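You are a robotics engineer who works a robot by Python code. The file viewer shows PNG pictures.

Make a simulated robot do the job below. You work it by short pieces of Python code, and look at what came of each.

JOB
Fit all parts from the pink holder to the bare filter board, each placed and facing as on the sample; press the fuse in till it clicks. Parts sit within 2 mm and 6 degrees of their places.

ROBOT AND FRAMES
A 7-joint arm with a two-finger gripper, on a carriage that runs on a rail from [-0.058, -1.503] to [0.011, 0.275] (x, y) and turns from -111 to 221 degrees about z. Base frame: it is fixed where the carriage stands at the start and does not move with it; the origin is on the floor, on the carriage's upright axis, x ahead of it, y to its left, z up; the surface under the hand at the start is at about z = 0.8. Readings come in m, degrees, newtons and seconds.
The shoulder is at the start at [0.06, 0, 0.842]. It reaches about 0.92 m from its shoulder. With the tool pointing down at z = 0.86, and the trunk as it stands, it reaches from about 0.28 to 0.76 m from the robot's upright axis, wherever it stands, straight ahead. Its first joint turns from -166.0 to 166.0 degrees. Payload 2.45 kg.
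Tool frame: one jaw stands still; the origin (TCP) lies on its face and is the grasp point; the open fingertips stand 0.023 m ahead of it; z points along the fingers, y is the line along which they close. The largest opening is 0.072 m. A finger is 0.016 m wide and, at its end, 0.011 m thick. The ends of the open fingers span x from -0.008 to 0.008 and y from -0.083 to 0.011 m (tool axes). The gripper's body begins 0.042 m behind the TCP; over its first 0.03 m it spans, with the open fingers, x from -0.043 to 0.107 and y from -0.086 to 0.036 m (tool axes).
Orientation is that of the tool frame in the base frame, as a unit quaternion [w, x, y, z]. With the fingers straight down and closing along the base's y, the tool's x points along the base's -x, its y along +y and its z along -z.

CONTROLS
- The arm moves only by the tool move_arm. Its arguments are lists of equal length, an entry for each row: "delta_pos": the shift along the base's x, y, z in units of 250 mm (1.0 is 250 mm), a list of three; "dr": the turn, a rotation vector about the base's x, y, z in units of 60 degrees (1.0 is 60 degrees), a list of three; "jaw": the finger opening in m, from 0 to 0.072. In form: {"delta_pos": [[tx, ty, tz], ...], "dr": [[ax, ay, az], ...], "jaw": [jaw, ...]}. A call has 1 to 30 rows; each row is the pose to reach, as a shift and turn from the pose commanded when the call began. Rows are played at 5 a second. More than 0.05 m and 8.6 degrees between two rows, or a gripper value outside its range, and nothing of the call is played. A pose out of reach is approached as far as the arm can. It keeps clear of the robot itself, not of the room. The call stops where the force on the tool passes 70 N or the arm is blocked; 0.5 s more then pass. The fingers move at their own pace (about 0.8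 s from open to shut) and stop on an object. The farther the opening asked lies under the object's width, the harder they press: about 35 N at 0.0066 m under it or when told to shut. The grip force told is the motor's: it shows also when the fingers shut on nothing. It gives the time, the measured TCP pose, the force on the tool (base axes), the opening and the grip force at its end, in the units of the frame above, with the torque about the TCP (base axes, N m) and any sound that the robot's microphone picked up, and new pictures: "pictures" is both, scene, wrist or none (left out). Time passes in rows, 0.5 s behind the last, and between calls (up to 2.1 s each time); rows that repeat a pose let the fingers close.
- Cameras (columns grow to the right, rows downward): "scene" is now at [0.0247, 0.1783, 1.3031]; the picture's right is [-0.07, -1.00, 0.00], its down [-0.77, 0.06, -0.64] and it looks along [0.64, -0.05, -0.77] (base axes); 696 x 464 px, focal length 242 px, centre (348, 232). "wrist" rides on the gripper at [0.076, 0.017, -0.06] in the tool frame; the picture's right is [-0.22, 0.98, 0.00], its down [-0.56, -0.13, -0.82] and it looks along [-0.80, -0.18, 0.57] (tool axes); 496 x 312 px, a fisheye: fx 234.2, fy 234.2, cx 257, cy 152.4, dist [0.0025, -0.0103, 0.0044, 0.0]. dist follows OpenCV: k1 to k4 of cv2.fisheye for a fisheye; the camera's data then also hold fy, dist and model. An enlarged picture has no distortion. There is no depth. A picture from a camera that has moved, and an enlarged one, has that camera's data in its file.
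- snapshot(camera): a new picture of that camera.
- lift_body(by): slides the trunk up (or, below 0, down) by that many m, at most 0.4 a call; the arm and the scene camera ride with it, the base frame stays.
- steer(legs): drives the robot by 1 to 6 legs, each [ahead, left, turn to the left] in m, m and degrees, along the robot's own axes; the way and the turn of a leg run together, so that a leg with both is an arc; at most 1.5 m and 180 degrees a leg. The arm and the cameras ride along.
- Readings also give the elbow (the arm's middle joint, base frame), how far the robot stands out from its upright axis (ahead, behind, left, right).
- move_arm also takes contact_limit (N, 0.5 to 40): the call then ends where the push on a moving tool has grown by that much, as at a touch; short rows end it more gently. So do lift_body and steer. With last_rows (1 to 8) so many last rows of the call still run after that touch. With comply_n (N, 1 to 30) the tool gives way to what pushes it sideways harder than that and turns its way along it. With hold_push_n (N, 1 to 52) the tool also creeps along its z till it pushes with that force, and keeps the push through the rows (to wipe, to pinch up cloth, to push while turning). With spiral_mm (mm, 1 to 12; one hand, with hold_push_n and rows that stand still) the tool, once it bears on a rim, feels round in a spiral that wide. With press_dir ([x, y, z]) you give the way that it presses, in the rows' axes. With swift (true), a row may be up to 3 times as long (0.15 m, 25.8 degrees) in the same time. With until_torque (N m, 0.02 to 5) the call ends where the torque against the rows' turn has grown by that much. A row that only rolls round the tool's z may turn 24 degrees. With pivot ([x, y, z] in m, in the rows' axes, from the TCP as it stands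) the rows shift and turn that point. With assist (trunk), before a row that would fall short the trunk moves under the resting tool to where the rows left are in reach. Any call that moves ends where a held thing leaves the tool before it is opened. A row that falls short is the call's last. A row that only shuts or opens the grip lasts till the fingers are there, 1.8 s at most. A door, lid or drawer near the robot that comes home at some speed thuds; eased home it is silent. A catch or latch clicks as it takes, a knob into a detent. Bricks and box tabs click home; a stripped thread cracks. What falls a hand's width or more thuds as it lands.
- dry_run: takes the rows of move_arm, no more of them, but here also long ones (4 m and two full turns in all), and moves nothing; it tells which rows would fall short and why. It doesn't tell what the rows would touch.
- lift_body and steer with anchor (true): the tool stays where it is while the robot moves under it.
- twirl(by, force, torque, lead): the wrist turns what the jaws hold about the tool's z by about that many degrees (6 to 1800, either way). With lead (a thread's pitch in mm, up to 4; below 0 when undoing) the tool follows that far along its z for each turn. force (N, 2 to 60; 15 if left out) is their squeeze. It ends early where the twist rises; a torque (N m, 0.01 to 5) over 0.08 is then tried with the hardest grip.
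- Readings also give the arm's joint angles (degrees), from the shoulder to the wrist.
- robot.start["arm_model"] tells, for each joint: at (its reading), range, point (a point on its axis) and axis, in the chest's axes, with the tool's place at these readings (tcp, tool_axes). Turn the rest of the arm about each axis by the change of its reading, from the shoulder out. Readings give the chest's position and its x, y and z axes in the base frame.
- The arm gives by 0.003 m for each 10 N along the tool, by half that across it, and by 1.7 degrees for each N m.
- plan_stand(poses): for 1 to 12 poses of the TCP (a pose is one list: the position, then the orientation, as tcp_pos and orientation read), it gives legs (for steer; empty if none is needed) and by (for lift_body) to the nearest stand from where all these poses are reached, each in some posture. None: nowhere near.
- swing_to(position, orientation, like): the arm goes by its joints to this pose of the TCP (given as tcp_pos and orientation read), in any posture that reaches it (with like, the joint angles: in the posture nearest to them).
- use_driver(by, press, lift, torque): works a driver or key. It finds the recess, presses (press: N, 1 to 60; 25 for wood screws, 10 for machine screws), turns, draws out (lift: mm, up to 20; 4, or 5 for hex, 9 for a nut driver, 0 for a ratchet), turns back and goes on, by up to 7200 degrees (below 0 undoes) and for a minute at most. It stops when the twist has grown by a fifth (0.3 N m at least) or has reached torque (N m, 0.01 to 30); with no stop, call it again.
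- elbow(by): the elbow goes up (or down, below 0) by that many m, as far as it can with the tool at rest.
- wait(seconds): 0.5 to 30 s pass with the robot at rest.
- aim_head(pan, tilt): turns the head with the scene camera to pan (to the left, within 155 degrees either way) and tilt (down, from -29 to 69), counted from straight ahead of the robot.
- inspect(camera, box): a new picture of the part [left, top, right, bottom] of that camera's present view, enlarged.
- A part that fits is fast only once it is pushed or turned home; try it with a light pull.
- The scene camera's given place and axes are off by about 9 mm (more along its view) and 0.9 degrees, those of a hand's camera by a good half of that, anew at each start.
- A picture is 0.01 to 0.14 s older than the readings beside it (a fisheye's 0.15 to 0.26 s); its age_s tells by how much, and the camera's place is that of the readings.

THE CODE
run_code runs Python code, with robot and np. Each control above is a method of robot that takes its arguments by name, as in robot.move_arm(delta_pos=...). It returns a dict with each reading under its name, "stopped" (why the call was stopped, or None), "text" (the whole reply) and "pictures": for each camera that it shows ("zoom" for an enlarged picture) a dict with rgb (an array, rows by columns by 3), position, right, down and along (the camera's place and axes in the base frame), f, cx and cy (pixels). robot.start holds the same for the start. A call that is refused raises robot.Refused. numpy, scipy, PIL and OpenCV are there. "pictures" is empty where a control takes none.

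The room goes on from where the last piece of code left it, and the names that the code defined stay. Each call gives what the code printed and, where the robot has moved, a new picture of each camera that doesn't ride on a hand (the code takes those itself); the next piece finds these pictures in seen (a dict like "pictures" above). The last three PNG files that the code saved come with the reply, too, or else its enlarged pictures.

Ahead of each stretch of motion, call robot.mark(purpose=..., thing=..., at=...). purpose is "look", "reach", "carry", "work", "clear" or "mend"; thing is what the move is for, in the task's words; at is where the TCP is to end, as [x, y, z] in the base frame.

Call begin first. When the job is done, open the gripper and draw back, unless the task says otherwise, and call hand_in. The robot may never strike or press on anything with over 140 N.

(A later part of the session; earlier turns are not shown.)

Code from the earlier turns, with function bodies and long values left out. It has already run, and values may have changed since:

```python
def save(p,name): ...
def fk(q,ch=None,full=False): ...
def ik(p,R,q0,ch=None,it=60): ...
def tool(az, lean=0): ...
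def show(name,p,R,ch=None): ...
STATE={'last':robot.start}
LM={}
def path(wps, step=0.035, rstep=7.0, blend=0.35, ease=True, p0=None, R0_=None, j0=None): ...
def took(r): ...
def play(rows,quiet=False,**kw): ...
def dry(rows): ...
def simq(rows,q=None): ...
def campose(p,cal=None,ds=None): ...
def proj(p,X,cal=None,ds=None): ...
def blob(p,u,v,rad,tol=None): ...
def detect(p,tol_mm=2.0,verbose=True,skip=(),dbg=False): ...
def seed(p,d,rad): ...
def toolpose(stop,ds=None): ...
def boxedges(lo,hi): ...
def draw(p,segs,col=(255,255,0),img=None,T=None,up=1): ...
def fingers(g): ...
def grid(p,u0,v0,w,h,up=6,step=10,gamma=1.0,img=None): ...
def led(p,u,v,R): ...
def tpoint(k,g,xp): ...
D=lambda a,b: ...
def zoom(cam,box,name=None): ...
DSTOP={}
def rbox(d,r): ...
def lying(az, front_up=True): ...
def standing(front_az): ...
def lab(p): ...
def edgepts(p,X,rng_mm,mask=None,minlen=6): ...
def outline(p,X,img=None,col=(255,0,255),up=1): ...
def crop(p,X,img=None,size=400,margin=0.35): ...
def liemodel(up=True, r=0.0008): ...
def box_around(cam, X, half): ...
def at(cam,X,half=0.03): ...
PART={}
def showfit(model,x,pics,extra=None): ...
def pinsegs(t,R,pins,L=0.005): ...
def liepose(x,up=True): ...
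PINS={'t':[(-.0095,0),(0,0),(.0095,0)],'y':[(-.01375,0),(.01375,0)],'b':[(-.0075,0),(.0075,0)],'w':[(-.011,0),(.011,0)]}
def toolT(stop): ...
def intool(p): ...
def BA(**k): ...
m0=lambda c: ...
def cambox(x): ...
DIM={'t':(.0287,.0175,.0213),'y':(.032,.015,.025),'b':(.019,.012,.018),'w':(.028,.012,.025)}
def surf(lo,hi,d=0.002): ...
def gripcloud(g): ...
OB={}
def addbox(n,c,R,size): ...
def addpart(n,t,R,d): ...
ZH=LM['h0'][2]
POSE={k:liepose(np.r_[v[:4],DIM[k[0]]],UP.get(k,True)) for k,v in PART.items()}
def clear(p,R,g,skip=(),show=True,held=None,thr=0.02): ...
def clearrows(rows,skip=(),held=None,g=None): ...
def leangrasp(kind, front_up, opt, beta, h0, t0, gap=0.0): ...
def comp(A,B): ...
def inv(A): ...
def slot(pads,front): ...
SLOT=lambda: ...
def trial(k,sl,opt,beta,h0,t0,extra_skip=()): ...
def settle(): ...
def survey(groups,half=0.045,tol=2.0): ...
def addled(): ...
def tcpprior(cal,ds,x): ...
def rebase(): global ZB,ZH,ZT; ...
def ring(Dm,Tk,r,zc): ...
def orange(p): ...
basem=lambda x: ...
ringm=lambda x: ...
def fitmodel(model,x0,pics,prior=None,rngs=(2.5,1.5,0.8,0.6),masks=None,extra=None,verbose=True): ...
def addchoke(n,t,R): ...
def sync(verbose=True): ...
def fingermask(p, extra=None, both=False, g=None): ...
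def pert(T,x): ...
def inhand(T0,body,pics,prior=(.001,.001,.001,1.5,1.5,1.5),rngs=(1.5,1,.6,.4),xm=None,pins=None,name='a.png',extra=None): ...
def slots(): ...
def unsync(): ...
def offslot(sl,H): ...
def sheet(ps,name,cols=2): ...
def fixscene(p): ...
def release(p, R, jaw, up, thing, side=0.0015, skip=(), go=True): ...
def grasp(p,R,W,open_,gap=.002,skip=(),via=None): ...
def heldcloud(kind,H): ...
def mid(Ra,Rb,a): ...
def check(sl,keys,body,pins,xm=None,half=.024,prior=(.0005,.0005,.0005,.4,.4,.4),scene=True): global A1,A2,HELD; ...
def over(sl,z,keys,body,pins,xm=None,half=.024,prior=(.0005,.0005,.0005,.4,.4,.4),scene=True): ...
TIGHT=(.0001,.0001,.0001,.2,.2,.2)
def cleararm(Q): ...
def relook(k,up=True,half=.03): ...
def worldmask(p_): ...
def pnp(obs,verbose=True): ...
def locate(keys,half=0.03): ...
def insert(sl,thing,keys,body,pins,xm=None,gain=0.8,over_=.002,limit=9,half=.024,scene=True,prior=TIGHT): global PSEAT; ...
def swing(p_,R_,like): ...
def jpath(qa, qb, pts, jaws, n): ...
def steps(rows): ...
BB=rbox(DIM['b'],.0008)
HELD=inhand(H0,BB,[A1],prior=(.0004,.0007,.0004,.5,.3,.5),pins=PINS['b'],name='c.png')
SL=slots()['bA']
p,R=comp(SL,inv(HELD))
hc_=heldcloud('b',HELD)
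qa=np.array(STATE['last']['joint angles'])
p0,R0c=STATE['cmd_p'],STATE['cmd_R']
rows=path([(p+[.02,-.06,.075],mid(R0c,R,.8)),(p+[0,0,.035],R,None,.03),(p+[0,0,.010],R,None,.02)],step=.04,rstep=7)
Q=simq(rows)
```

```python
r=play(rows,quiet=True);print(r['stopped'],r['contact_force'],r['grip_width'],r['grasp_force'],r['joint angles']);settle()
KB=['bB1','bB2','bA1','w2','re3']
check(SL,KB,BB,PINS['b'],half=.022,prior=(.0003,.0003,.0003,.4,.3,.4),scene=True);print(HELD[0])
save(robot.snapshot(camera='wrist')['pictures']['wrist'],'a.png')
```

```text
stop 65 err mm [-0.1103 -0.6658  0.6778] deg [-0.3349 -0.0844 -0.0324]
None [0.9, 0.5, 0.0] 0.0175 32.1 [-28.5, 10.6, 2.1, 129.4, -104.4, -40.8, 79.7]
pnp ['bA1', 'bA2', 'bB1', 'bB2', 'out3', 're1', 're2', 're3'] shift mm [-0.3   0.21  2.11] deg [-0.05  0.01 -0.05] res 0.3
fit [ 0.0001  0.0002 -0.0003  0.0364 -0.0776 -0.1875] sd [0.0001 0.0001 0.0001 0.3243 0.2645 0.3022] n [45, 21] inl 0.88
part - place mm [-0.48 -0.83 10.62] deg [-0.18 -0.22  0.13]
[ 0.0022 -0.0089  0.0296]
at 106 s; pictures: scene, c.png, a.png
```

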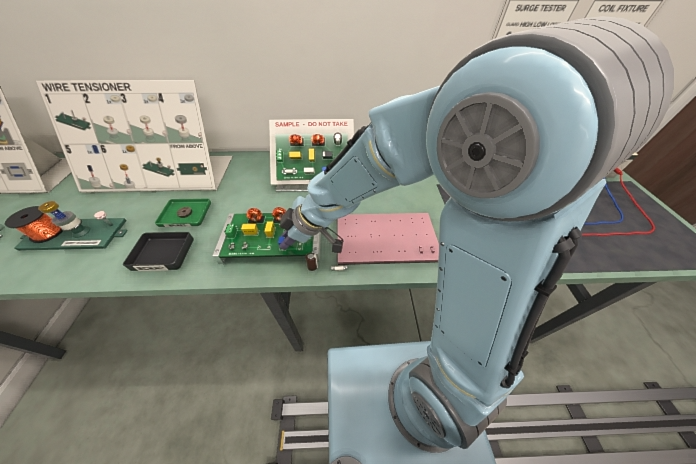

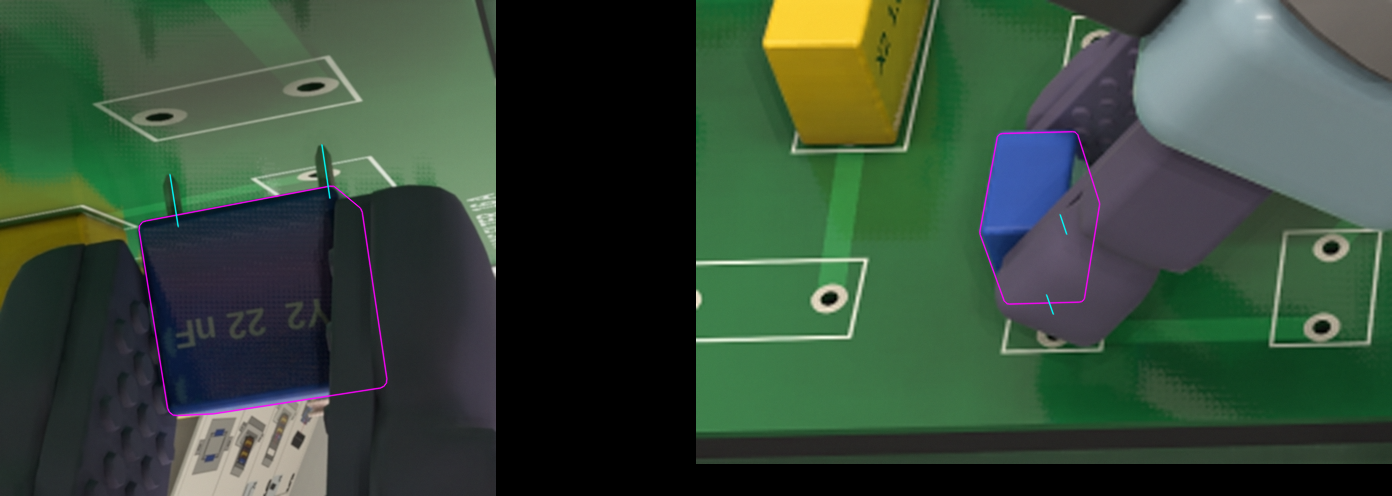

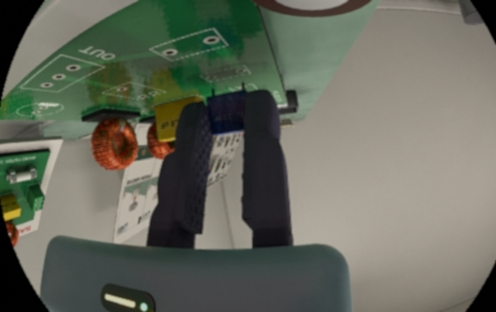

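```python
over(SL,.0066,KB,BB,PINS['b'],None,.022,TIGHT,True)
```

```text
true-cmd mm [-0.28 -0.45  0.57] deg [-0.25 -0.07  0.01] total [-0.3 -0.4  0.6]
stop 67 err mm [ 0.5354 -0.2917 -1.1533] deg [0.3616 0.1622 0.1468]
None [-0.1, 0.2, -0.3]
pnp [] shift mm [-0.24  0.6   0.75] deg [ 0.01 -0.    0.01] res None
fit [-0.      0.      0.      0.0563  0.0176 -0.0098] sd [0.0001 0.0001 0.0001 0.1859 0.1839 0.1898] n [44, 6] inl 0.74
part - place mm [ 0.52 -0.79  4.73] deg [0.33 0.19 0.07]
at 107 s; pictures: scene, c.png
```

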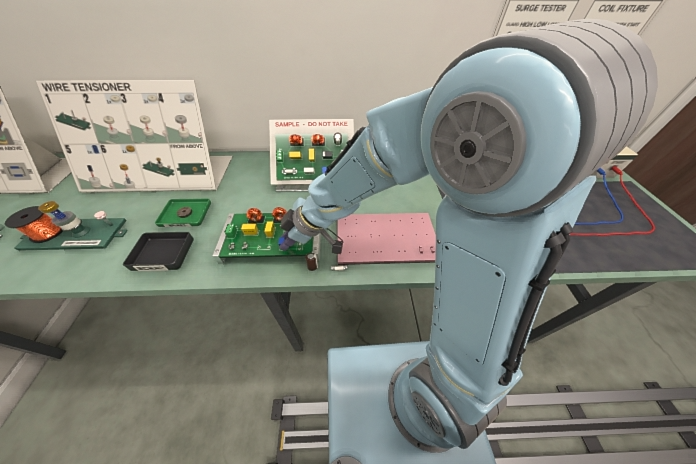

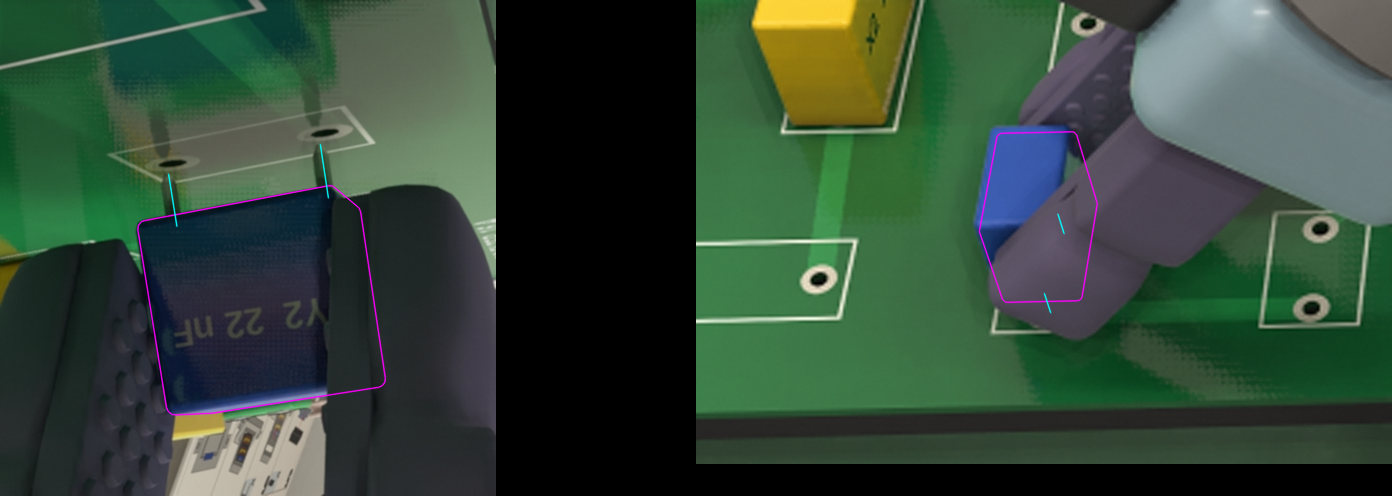

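```python
def locate(keys,half=0.03):
    ps=[q for q in(at('wrist',LM[k],half) for k in keys) if q is not None]
    s_=STATE['stop'];key=('wrist',s_);best=None
    prev=[v for (c,k),v in sorted(DSTOP.items(),key=lambda kv:kv[0][1]) if c=='wrist' and k<s_][-1]
    tcpd=np.r_[0,0,0,np.array(STATE['last']['tcp_pos'])-toolpose(s_,{})[0]]
    for init in(tcpd,prev*[0,0,0,1,1,1],np.zeros(6)):
        DSTOP[key]=init;ob=[o for q in ps for o in detect(q,2.2,False)];pnp(ob,False)
        ob=[o for q in ps for o in detect(q,0.6,False)];ob=pnp(ob,False)
        if best is None or len(ob)>len(best):best=ob
    pnp(best);return ps
check(SL,KB,BB,PINS['b'],None,.022,TIGHT,True)
```

```text
pnp ['bA1', 'bA2', 'bB1', 'bB2', 'out3', 're1', 're2', 're3'] shift mm [-0.02  1.32  1.86] deg [ 0.01 -0.03  0.09] res 0.23
fit [ 0.      0.     -0.0001  0.0039 -0.079  -0.0399] sd [0.     0.0001 0.0001 0.1835 0.1738 0.1826] n [44, 21] inl 0.89
part - place mm [ 0.59 -0.09  5.88] deg [0.41 0.13 0.18]
at 107 s; pictures: c.png
```

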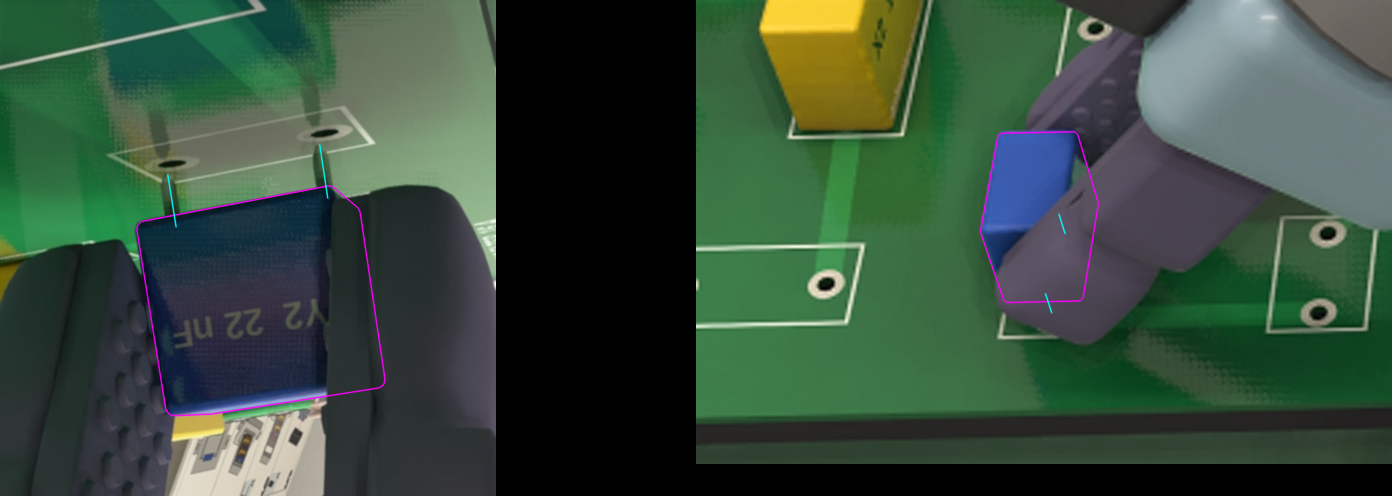

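```python
insert(SL,'blue capacitor',['bB1','bB2','re3','out3'],BB,PINS['b'],half=.022,scene=True,over_=.0016,gain=.7)
```

```text
true-cmd mm [ 0.76 -0.25 -0.79] deg [0.35 0.21 0.18] total [ 0.5 -0.7 -0.2]
stop 69 err mm [-1.3391  1.658   0.626 ] deg [ 0.0474 -0.4137 -0.3725]
None [0.0, -0.7, 3.5] [0.05, 0.01, 0.0] 0.0175 []
pnp ['bB1', 'bB2', 'out1', 'out2', 'out3', 're1', 're2', 're3'] shift mm [-0.05 -0.1   1.28] deg [0.01 0.01 0.03] res 0.31
fit [ 0.     -0.     -0.0001 -0.0332 -0.0068 -0.0165] sd [0.     0.0001 0.0001 0.1841 0.1737 0.183 ] n [44, 21] inl 0.95
part - place mm [0.16 0.54 0.13] deg [-0.04 -0.37 -0.38]
at 109 s; pictures: scene, c.png
```

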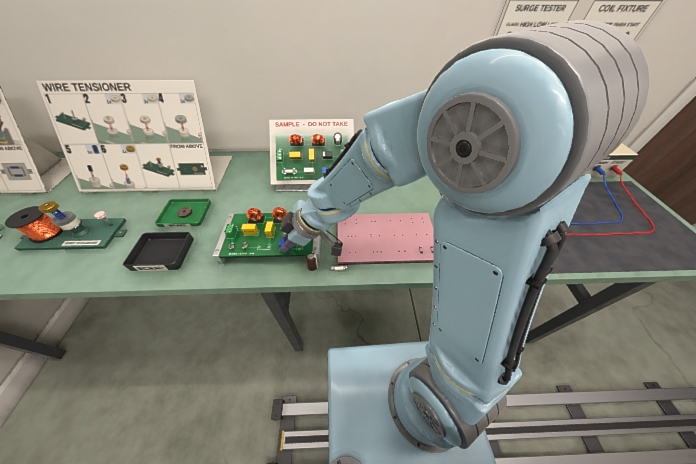

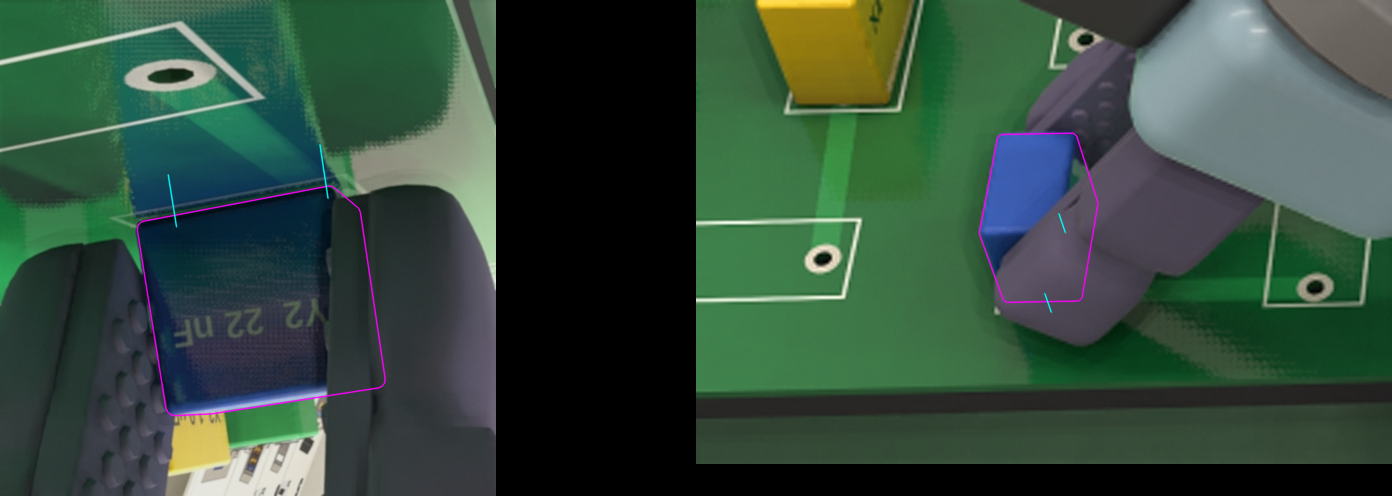

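```python
addpart('bA',*SL,DIM['b'])
p,R=PSEAT
release(p,R,0.026,[p+R[:,1]*.003+[0,-.008,.025],p+R[:,1]*.003+[.02,-.03,.10]],'blue capacitor',side=.002)
unsync()
for b_ in(0,8,15):
    G0b=leangrasp('b',True,'B',b_,.009,.003+.008*np.sin(np.radians(b_)));a_=comp(POSE['b1'],G0b);print(b_,a_[0]);clear(*a_,.027,('b1',))
G0b=leangrasp('b',True,'B',0,.009,.0035);p,R=comp(POSE['b1'],G0b);show('b1',p,R)
qa=np.array(STATE['last']['joint angles']);print(qa)
for tgt in([.50,.23,.96],[.48,.23,1.0]):
    qt,e=ik(np.array(tgt),R,[-25,20,0,95,-20,75,0])
    QQ=[qa+(qt-qa)*a_ for a_ in np.linspace(0,1,21)];sw=[(*fk(q_),.026) for q_ in QQ];print(tgt,qt.round(0),e.round(5));clearrows(sw);cleararm(QQ);print(np.array([np.r_[s_[0],s_[1][:,2]] for s_ in sw])[::4])
```

```text
path: fix/bA 0.1@0; mov/board 2.0@0; fix/board 2.3@0; mov/bA 6.8@0
stop 70 err mm [-0.842   0.5286  0.3057] deg [ 0.0474 -0.4137 -0.3725]
None [-0.3, -0.5, -1.1] 0.0255
0 [0.563  0.2311 0.8262]
  fix/table 2.8; mov/table 2.8; body/sampleparts 9.3
8 [0.5661 0.2304 0.8271]
  body/sampleparts 0.5; fix/table 2.8; mov/table 2.8; wrist/sampleparts 15.2
15 [0.5688 0.2298 0.8274]
  body/sampleparts -6.1; fix/table 2.8; mov/table 2.8; wrist/sampleparts 3.3; body/card 13.3
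b1 + [-25  35  -1  89 -18  66  19] - [ -23   35    3   89 -164  -66 -123]
[ -26.1    2.8   -1.2  120.4 -116.5  -55.9  101.6]
[0.5, 0.23, 0.96] [-30.  20.  -3.  89. -23.  84.  15.] 0.0
  path: 
  arm: 
[[ 0.3844  0.2614  0.96    0.0315  0.6276 -0.7779]
 [ 0.496   0.285   1.0112  0.4968  0.6687 -0.5531]
 [ 0.5771  0.2489  1.037   0.8013  0.3799 -0.4621]
 [ 0.6011  0.1996  1.02    0.7995  0.0172 -0.6005]
 [ 0.5676  0.1867  0.9797  0.4892 -0.1456 -0.8599]
 [ 0.5     0.23    0.96    0.      0.     -1.    ]]
[0.48, 0.23, 1.0] [-31.  17.  -3.  87. -26.  91.  14.] 0.0
  path: 
  arm: 
[[ 0.3844  0.2614  0.96    0.0315  0.6276 -0.7779]
 [ 0.4971  0.2842  1.0201  0.5189  0.6625 -0.5402]
 [ 0.5753  0.2451  1.0559  0.827   0.3563 -0.4349]
 [ 0.594   0.1942  1.0464  0.8174 -0.0154 -0.5758]
 [ 0.5543  0.1833  1.0121  0.4982 -0.1665 -0.8509]
 [ 0.48    0.23    1.      0.      0.     -1.    ]]
at 111 s; pictures: scene
```

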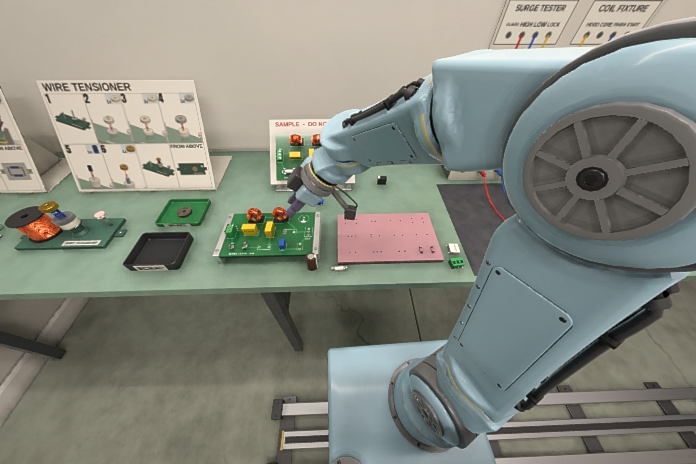

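```python
robot.mark(purpose='reach',thing='blue capacitor',at=p.round(4).tolist())
done=False
for tgt in([.51,.23,.95],[.48,.23,1.0]):
    qt,e=ik(np.array(tgt),R,[-25,20,0,95,-20,75,0])
    try:r=swing(np.array(tgt),R,qt);done=True;break
    except robot.Refused as ex:print('refused',ex)
if done and not r['stopped']:
    pre=p+R[:,1]*.003+[-.003,0,.022]
    rows=path([(pre+[-.012,0,.035],R,.027,.035),(pre,R,.027,.02)]);clearrows(rows)
    r=play(rows,quiet=True);print(r['stopped'],r['contact_force'],r['joint angles']);settle()
    zoom('wrist',[200,100,300,200]);pnp([])
    x=relook('b1',half=.022)
```

```text
None [-27.9, 21.9, -1.1, 87.8, -23.7, 83.3, 15.5] 115.7 err [-0.4 -0.6  0.3] 0.0255
  path: fix/b1 13.8@5; mov/b1 15.2@5
stop 72 err mm [ 0.0238 -0.7432  0.539 ] deg [-0.1139  0.0126  0.1282]
None [-0.3, 0.1, -0.1] [-25.8, 32.9, -1.0, 87.4, -18.9, 70.2, 17.8]
pnp [] shift mm [ 1.68 -0.61  0.55] deg [-0.01 -0.02 -0.  ] res None
fit [  0.5508   0.2246 -12.7362   0.8001   0.0188   0.0118   0.0177] sd [0.0001 0.0001 0.3904 0.0001 0.0001 0.0001 0.0001] n [59] inl 1.0
moved [-1.3563  0.7803 -0.0921]
at 118 s; pictures: scene, a.png
```

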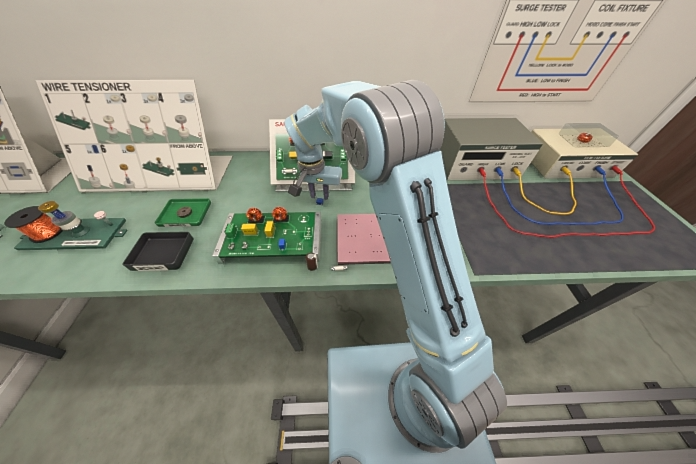

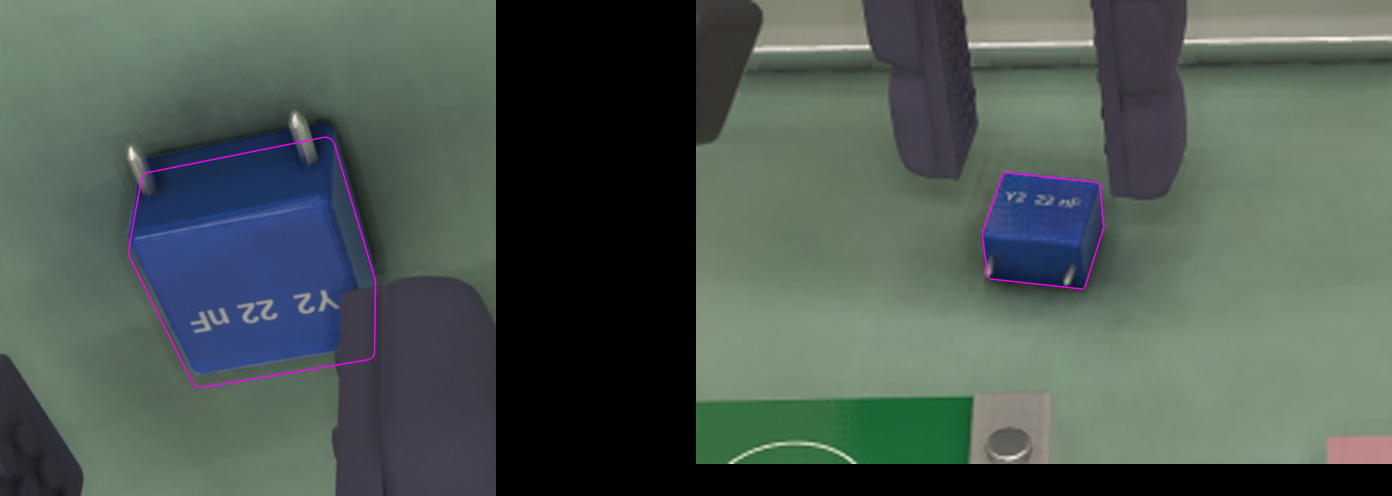

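```python
sync();p,R=comp(liepose(x),G0b);addpart('b1',*liepose(x),DIM['b']);print((STATE['cmd_p']-p)@R*1000)
grasp(p,R,DIM['b'][0],0.027,gap=.0025,via=[(p+R[:,1]*.003+[0,0,.012],R,.027,.010)])
pnp([])
H0=inv(G0b);H0[0][1]=-.009
A1=at('wrist',OB['b1'][0],0.02)
HELD=inhand(H0,BB,[A1],prior=(.001,.0005,.001,.3,.3,.5),pins=PINS['b'],name='c.png',rngs=(2,1.5,1,.6,.4));print(HELD)
OB.pop('b1');unsync()
xt=np.r_[.415,.125,-2,ZH,DIM['b']];TB1=liepose(xt)
p,R=comp(TB1,inv(HELD));p0,R0c=STATE['cmd_p'],STATE['cmd_R'];hc_=heldcloud('b',HELD)
rows=path([(p0+[-.004,-.005,.03],R0c,None,.02),([.50,.16,.875],mid(R0c,R,.5)),(p+[.005,0,.022],R),(p+[0,0,.005],R,None,.015)],step=.035)
clearrows(rows,held=hc_,g=.0185);Q=simq(rows);print(Q[[0,-1]].round(0));cleararm(Q);dry(rows)
```

```text
true-cmd mm [-1.75 -0.23  0.39] deg [-0.19 -0.07  0.04] total [-1.8 -0.2  0.4]
[  3.1113   1.2766 -22.4694]
  path: fix/b1 0.5@4; fix/table 3.2@4; mov/table 3.2@4; mov/b1 6.4@2; body/sampleparts 10.6@4
stop 74 err mm [1.6149 0.3335 0.2219] deg [ 0.3289 -0.152   0.1064]
None [0.12, -0.2, 0.0] 0.0176 35.1
pnp [] shift mm [0.34 0.51 0.34] deg [ 0.   -0.01  0.01] res None
fit [ 0.0002 -0.0001  0.0001  0.0336  0.0114 -0.2627] sd [0.0002 0.0001 0.0003 0.284  0.292  0.3783] n [48] inl 0.85
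(array([ 0.0092, -0.0091,  0.0206]), array([[-0.0046,  0.0002, -1.    ],
       [-1.    , -0.0006,  0.0046],
       [-0.0006,  1.    ,  0.0002]]))
  path: held/table 3.8@0; held/holder 4.8@8; mov/table 7.4@0; fix/table 7.5@0; fix/holder 8.4@8; mov/holder 8.4@8; body/sampleparts 10.7@0
[[-25.  34.  -1.  89. -18.  68.  18.   0.]
 [-20.  13.   1. 122. -14.  52.   9.   0.]]
  arm: 
9 rows: every row is in reach
at 120 s; pictures: scene, c.png
```

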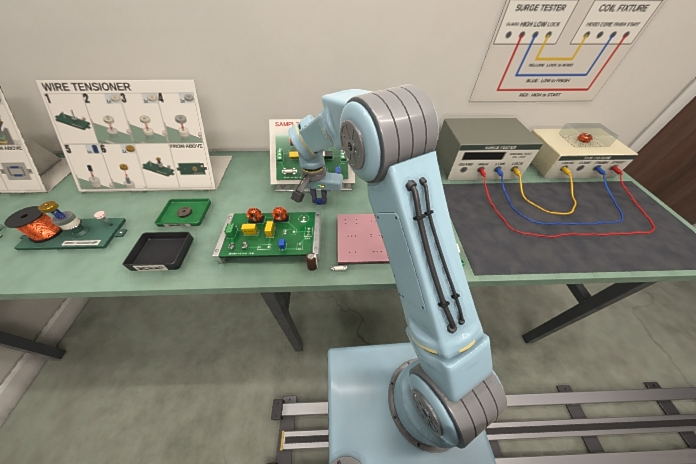

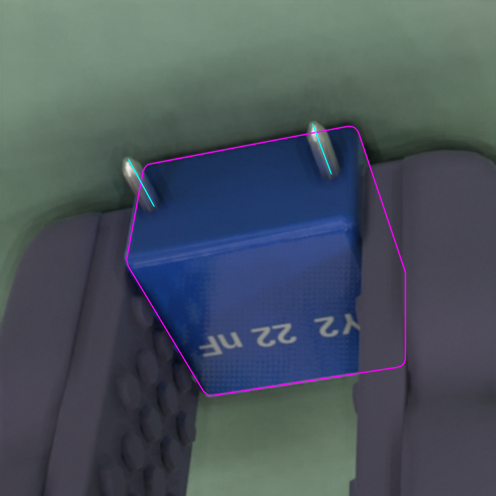

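```python
rows=path([(p0+[-.004,-.005,.03],R0c,None,.02),([.50,.16,.875],mid(R0c,R,.5)),(p+[.005,0,.022],R),(p+[0,0,-.0008],R,None,.009)],step=.035)
robot.mark(purpose='carry',thing='blue capacitor',at=p.round(4).tolist())
r=play(rows,quiet=True);print(r['stopped'],r['contact_force'],r['grip_width'])
zoom('wrist',[200,100,300,200]);locate(['h12','h13','h15','h2','h22'],.03);offslot(TB1,HELD)
Tn=comp(toolpose(STATE['stop']),HELD);xt=np.r_[Tn[0][:2],np.degrees(np.arctan2(Tn[1][1,2],Tn[1][0,2])),ZH,DIM['b']];PART['b1']=xt;POSE['b1']=liepose(xt);addpart('b1',*POSE['b1'],DIM['b'])
print(xt,Tn[0][2]-POSE['b1'][0][2])
```

```text
stop 76 err mm [-0.1641  1.9961  1.0357] deg [-0.0354 -0.1019 -0.1434]
None [0.1, -0.1, 0.0] 0.0176
pnp ['h1', 'h12', 'h15', 'h16', 'h17', 'h6', 'h7'] shift mm [ 0.34 -0.2   1.07] deg [-0.01 -0.   -0.03] res 0.3
part - place mm [-0.03  0.09 -0.27] deg [ 0.   -0.02 -0.23]
[ 0.415   0.1251 -2.2341  0.8122  0.0189  0.0119  0.0179] -0.00026798138301564745
at 122 s; pictures: scene, 512_zoom.png, 513_zoom.png, 514_zoom.png
```

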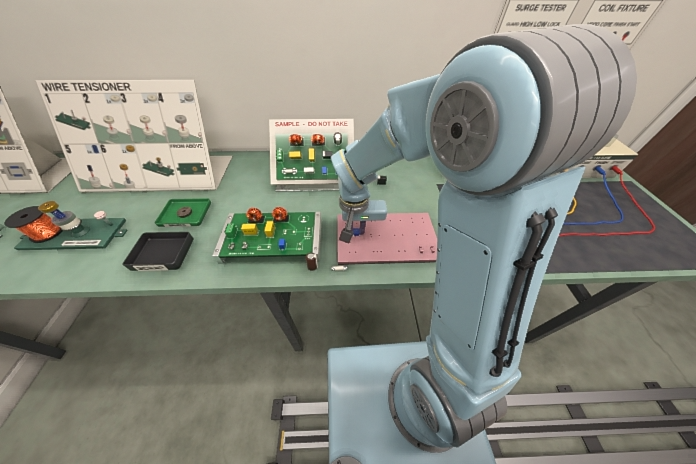

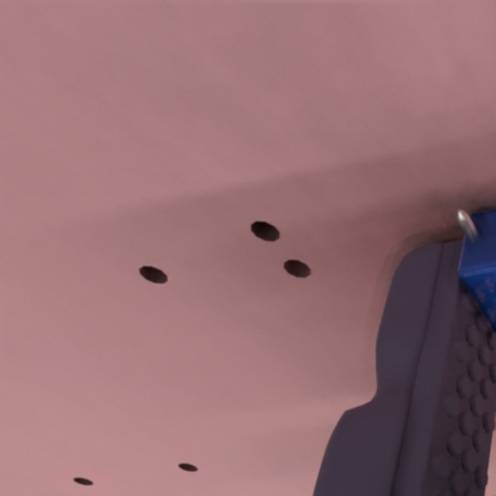

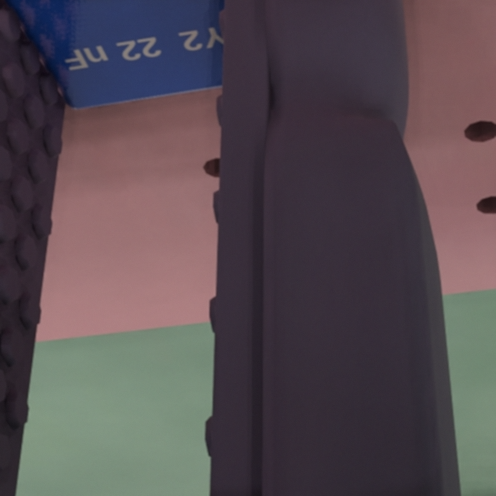

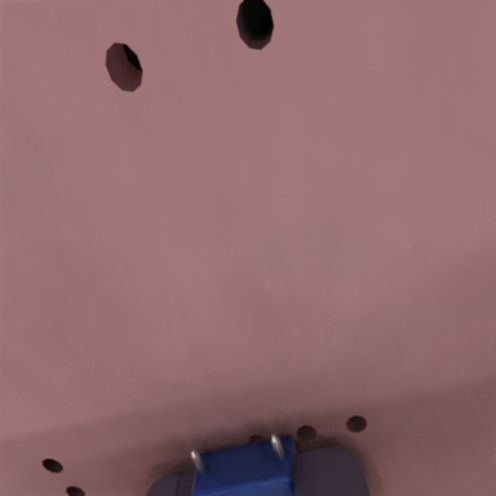

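```python
sync();p0,R0c=STATE['cmd_p'],STATE['cmd_R']
GB=leangrasp('b',True,'B',51,.0085,.0088)
rows=[(p0,R0c,.028)]
for b_,t0_ in zip((3,10,18,26,34,42,48,51),(.0065,.009,.011,.012,.012,.0115,.011,.0105)):
    a_=comp(POSE['b1'],leangrasp('b',True,'B',b_,.009,t0_,.003));rows.append((*a_,.028))
steps(rows);clearrows(rows[1:],g=.028);Q=simq(rows);print(Q[[0,-1]].round(0));dry(rows)
p,R=comp(POSE['b1'],GB)
robot.mark(purpose='reach',thing='blue capacitor',at=p.round(4).tolist())
r=play(rows,quiet=True);print(r['stopped'],r['contact_force'],r['grip_width']);settle()
locate(['h12','h24','h15','h22'],.03)
x=relook('b1',half=.022)
```

```text
true-cmd mm [-0.    0.05  0.54] deg [ 0.   -0.02 -0.23] total [ 0.2 -0.7  0.1]
max step mm 4.731228066687305 deg 8.000000000000007
  path: fix/b1 1.3@0; fix/holder 4.1@7; mov/holder 4.1@7; mov/b1 7.1@0; fix/table 16.1@7; mov/table 16.1@7; wrist/sampleparts 18.3@7
[[-20.  14.   1. 122. -14.  51.  10.   0.]
 [-10.  37.   6.  96. -29. 118. -25.   0.]]
9 rows: every row is in reach
stop 77 err mm [-0.8066 -0.0852 -0.8342] deg [-0.0147 -0.1765  0.0808]
None [0.5, 0.3, -0.2] 0.0274
pnp ['h16', 'h17', 'h22', 'h23', 'h24', 'h25', 'h26'] shift mm [ 0.74 -0.89 -1.04] deg [-0.01 -0.08 -0.06] res 0.32
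fit [ 0.4143  0.1251 -2.2187  0.8122  0.0189  0.0119  0.0179] sd [0.0001 0.0001 0.4355 0.0001 0.0001 0.0001 0.0001] n [51] inl 0.75
moved [-0.6702 -0.031   0.0153]
at 125 s; pictures: scene, a.png
```

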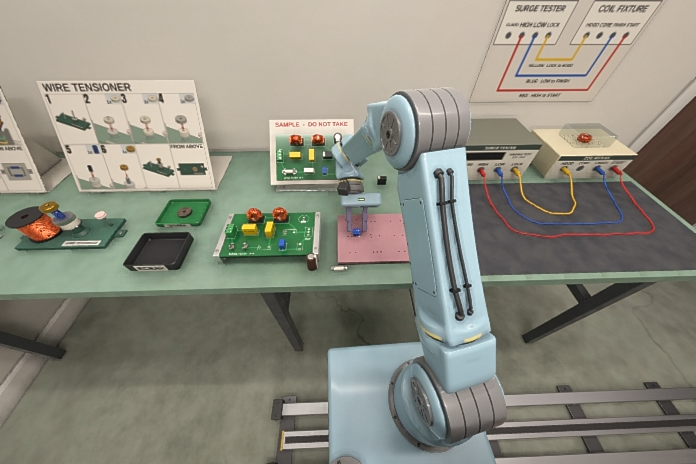

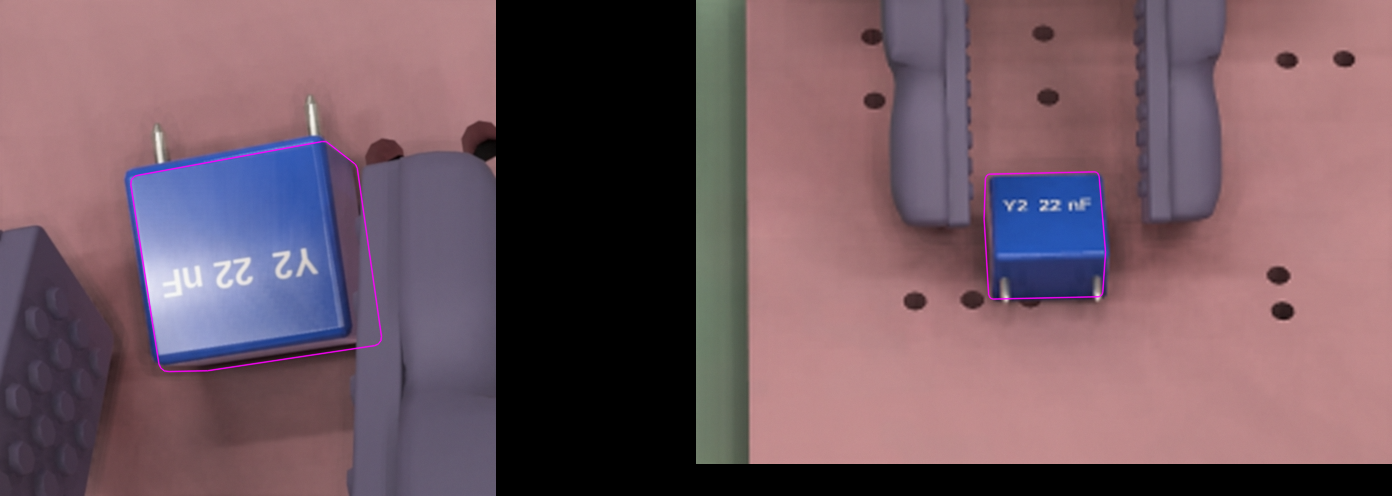

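```python
x[1]-=.0004;PART['b1']=x;POSE['b1']=liepose(x);sync();p,R=comp(POSE['b1'],GB);print((STATE['cmd_p']-p)@R*1000)
r=play([(p+R[:,1]*.001,R,.026),(p+R[:,1]*.001,R,.008)],quiet=True);r=settle();print(r['mean force'],r['grip_width'],r['grasp_force'])
locate(['h12','h24','h15','h22'],.03)
tt=toolpose(STATE['stop']);H0=comp(inv(tt),POSE['b1']);print(H0[0],inv(GB)[0]);H0[0][1]=-.009
A1=at('wrist',OB['b1'][0],0.02);A2=at('scene',OB['b1'][0],0.02)
HELD=inhand(H0,BB,[A1,A2],prior=(.0005,.0007,.0005,.5,.3,.5),pins=PINS['b'],name='b.png');print(HELD)
OB.pop('b1');unsync();SL=slots()['bB']
p,R=comp(SL,inv(HELD));p0,R0c=STATE['cmd_p'],STATE['cmd_R'];hc_=heldcloud('b',HELD)
rows=path([(p0+[0,0,.025],R0c,None,.02),([.41,.18,.925],mid(R0c,R,.45)),(p+[0,-.005,.05],mid(R0c,R,.93)),(p+[0,0,.010],R,None,.02)],step=0.04,rstep=8)
clearrows(rows,held=hc_,g=.0185);Q=simq(rows);print(Q[::3].round(0));cleararm(Q);dry(rows);clear(p,R,.026)
```

```text
true-cmd mm [-0.77 -0.36 -0.96] deg [ 0.02 -0.2   0.06] total [-0.6 -1.1 -0.8]
[ 0.3134  3.0567 -0.7665]
stop 79 err mm [0.5438 0.6176 0.454 ] deg [0.15   0.4361 0.1202]
[-0.24, 0.22, 0.05] 0.0178 34.6
pnp ['h15', 'h16', 'h17', 'h22', 'h23', 'h24', 'h25', 'h26'] shift mm [ 0.35  0.06 -0.85] deg [ 0.05 -0.03 -0.01] res 0.28
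[ 0.0028 -0.0115  0.0321] [ 0.0031 -0.0095  0.0314]
fit [ 0.0007  0.0001 -0.0005 -0.1269 -0.0475  0.2685] sd [0.0001 0.     0.     0.2837 0.2638 0.3374] n [48, 53] inl 0.95
(array([ 0.0035, -0.0089,  0.0315]), array([[ 0.0055, -0.7806, -0.625 ],
       [-1.    , -0.0025, -0.0057],
       [ 0.0029,  0.625 , -0.7806]]))
  path: held/board 5.0@18; held/holder 5.8@0; fix/holder 8.2@0; mov/holder 8.2@0; fix/ec 12.0@18; fix/board 13.7@18; mov/board 13.9@18; held/table 17.8@0
[[ -10.   36.    6.   95.  -30.  121.  -27.    0.]
 [ -10.   29.    9.   98.  -28.  113.  -33.    0.]
 [ -10.   21.   13.  102.  -21.   99.  -41.    0.]
 [  -8.   13.   16.  109.  -10.   83.  -52.    0.]
 [  -6.    8.   20.  118.    6.   64.  -68.    0.]
 [  -3.    5.   24.  126.   29.   49.  -96.    0.]
 [  -0.    9.   27.  133.   50.   40. -122.    0.]]
  arm: fore2/sampletall 25@0; fore2/sampleparts 26@0; fore2/card 52@0
19 rows: every row is in reach
  fix/board 3.7; mov/board 4.0; fix/ec 6.7; fix/railR 18.5; mov/railR 18.8
at 127 s; pictures: scene, b.png
```

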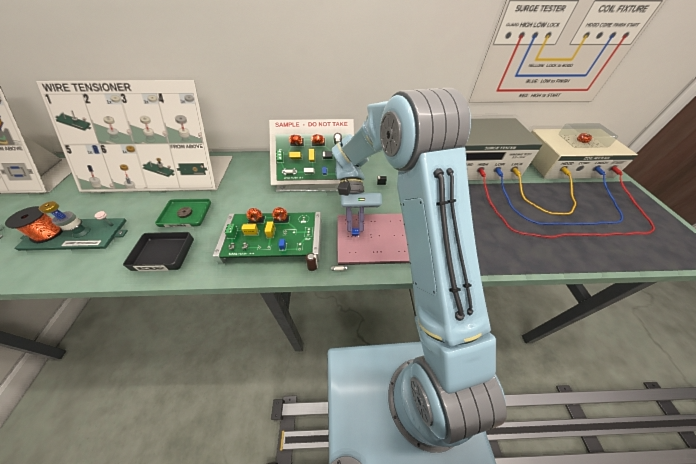

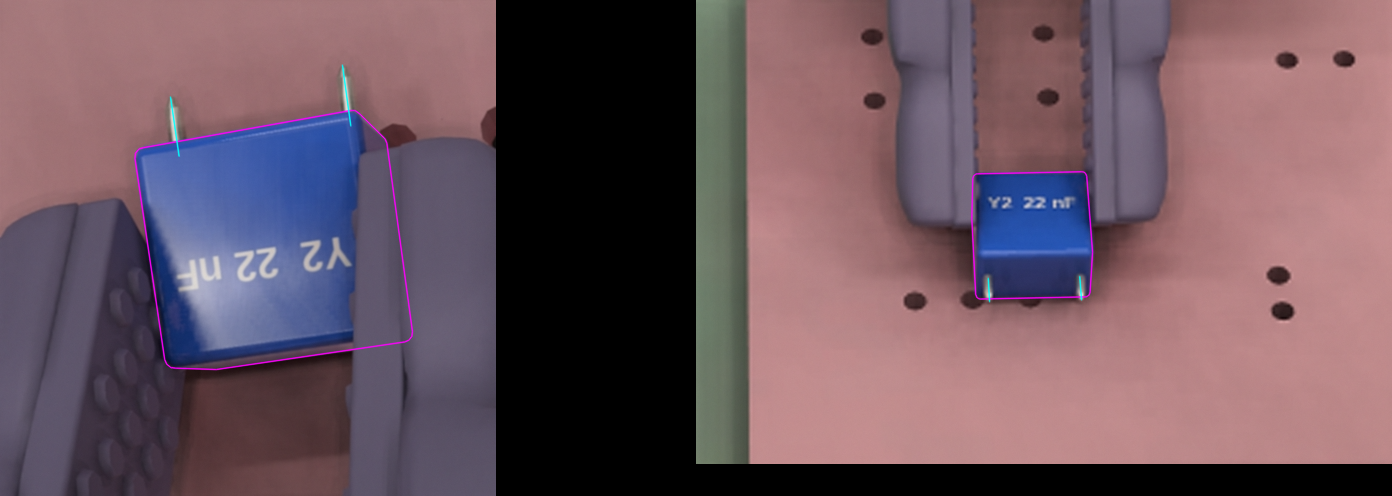

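```python
robot.mark(purpose='carry',thing='blue capacitor',at=p.round(4).tolist())
r=play(rows,quiet=True);print(r['stopped'],r['contact_force'],r['grip_width'],r['grasp_force'],r['joint angles']);settle()
KB=['bB1','bB2','out3','out1','re3']
check(SL,KB,BB,PINS['b'],half=.022,prior=(.0003,.0003,.0003,.3,.3,.3),scene=True);print(HELD[0])
over(SL,.0068,KB,BB,PINS['b'],None,.022,TIGHT,True)
```

```text
stop 81 err mm [-0.4449  0.7059 -1.4576] deg [-0.2714 -0.0448 -0.0559]
None [0.2, 0.3, -0.6] 0.0178 34.5 [-0.3, 9.1, 27.0, 132.6, 49.4, 39.4, -121.2]
pnp ['bB1', 'bB2', 'ec1', 'ec2', 'out1', 'out2', 'out3', 're1', 're2', 're3'] shift mm [-0.52  1.17  0.85] deg [ 0.    0.02 -0.07] res 0.22
fit [-0.0002  0.0001  0.0001 -0.0014  0.0353 -0.0941] sd [0.0001 0.0001 0.0001 0.2587 0.2638 0.2515] n [48, 19] inl 0.9
part - place mm [-0.43  0.02  9.14] deg [-0.38 -0.02 -0.01]
[ 0.0033 -0.0088  0.0316]
true-cmd mm [-0.39 -0.03 -0.82] deg [-0.34  0.03 -0.08] total [-0.2 -0.8 -1.2]
stop 83 err mm [-0.6994  0.8324 -0.597 ] deg [ 0.0241 -0.0803 -0.0568]
None [0.3, 0.1, 0.3]
pnp ['bB1', 'bB2', 'ec1', 'ec2', 'out1', 'out2', 'out3', 're1', 're2', 're3'] shift mm [-1.37 -0.24  1.2 ] deg [-0.    0.05 -0.05] res 0.29
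fit [ 0.      0.     -0.     -0.0128 -0.0179 -0.0378] sd [0.     0.0001 0.0001 0.1835 0.1732 0.1822] n [48, 19] inl 0.9
part - place mm [-0.45  0.1   7.2 ] deg [ 0.09 -0.08  0.02]
at 133 s; pictures: scene, c.png
```

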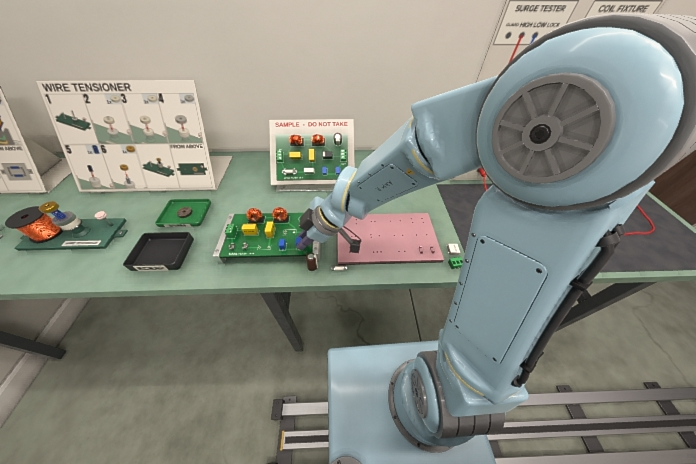

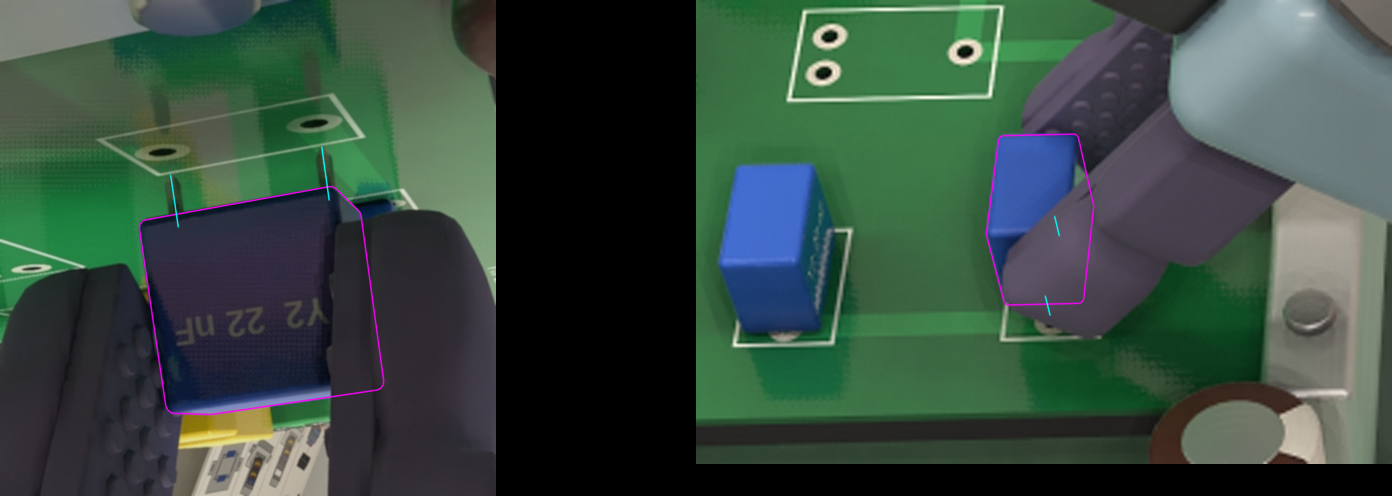

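```python
insert(SL,'blue capacitor',['out3','out1','re3','ec1'],BB,PINS['b'],half=.022,scene=True,over_=.0018,gain=1.0)
```

```text
true-cmd mm [-0.48  0.07  0.37] deg [ 0.08 -0.07 -0.02] total [-0.7 -0.8 -0.8]
stop 85 err mm [0.501  1.8071 1.4876] deg [ 0.1927 -0.1509  0.135 ]
None [-2.9, -0.4, 4.4] [0.08, 0.0, 0.02] 0.0178 []
pnp ['ec1', 'ec2', 'out1', 'out2', 'out3', 're3'] shift mm [1.33 0.9  0.93] deg [-0.07  0.11 -0.08] res 0.47
fit [ 0.      0.     -0.      0.0018 -0.0288 -0.045 ] sd [0.     0.0001 0.0001 0.1823 0.173  0.1819] n [48, 20] inl 0.91
part - place mm [0.54 0.16 0.61] deg [ 0.18 -0.08  0.09]
at 134 s; pictures: scene, c.png
```

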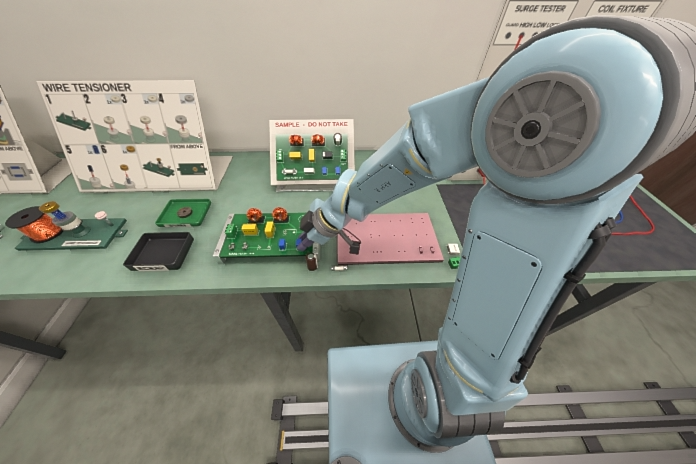

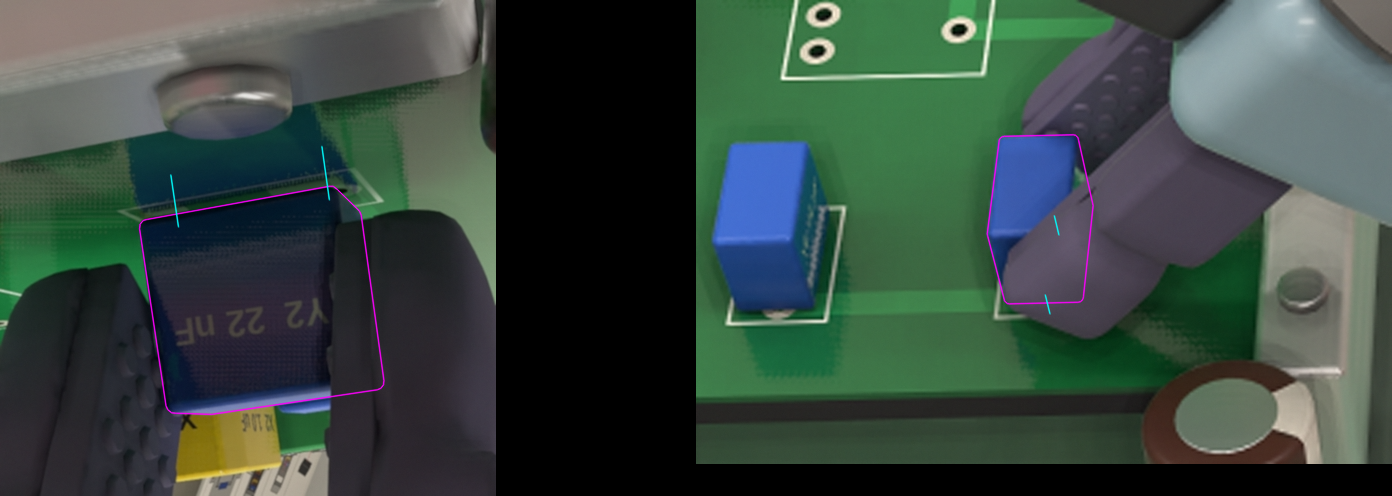

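```python
addpart('bB',*SL,DIM['b'])
p,R=PSEAT;p=p+[-.0008,0,0]
release(p,R,0.026,[p+R[:,1]*.002+[0,-.004,.025],p+R[:,1]*.002+[0,-.012,.045]],'blue capacitor',side=.0015)
unsync()
trial('t2','OUT','B',50,.0095,.0105)
GT=leangrasp('t',True,'B',50,.0095,.0105);p,R=comp(POSE['t2'],GT)
pre=p+R[:,1]*.003-0.014*R[:,2]+[0,0,.014]
p0,R0c=STATE['cmd_p'],STATE['cmd_R']
rows=path([([.375,.10,.925],mid(R0c,R,.45),0.033),(pre+[.012,.015,.035],R,0.037),(pre,R,0.037,0.02)],step=.04,rstep=8)
clearrows(rows);Q=simq(rows);print(Q[::3].round(0));cleararm(Q);dry(rows)
```

```text
path: fix/bB 0.6@0; fix/board 4.3@0; mov/board 4.5@0; fix/ec 6.0@0; mov/bB 6.3@0; fix/railR 18.6@0; mov/railR 18.7@0
stop 86 err mm [0.7995 2.1315 2.6966] deg [0.2259 0.1809 0.1647]
None [0.2, -0.3, -0.5] 0.0257
t2 OUT B 50 [ 0.3322 -0.0954  0.8254] [0.4051 0.2322 0.8613]
  fix/holder 3.8; fix/table 4.2; mov/table 4.2; mov/mat 7.4; mov/w 8.4; body/holder 11.0; fix/w 17.4
  fix/board 4.4; mov/board 4.4; fix/railR 5.5; mov/railR 5.5; fix/bB 13.7
  pick + [ 13  26   2 121 -43  99 -38] - [  14   26    3  121 -163  -99 -157]
  place + [ -17   13    2  129   51   48 -132] - [ -22   13   -3  129 -103  -50   73]
  path: fix/t2 11.3@17; mov/t2 12.6@17; fix/holder 15.2@17; mov/w 19.1@17
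[[   2.    3.   25.  130.   37.   50. -112.    0.]
 [   3.    2.   21.  125.   11.   63.  -85.    0.]
 [   5.    5.   17.  119.  -10.   80.  -69.    0.]
 [   7.    9.   13.  118.  -25.   93.  -59.    0.]
 [   9.   16.    8.  116.  -39.  105.  -51.    0.]
 [  11.   22.    3.  116.  -47.  112.  -45.    0.]]
  arm: 
18 rows: every row is in reach
at 136 s; pictures: scene
```

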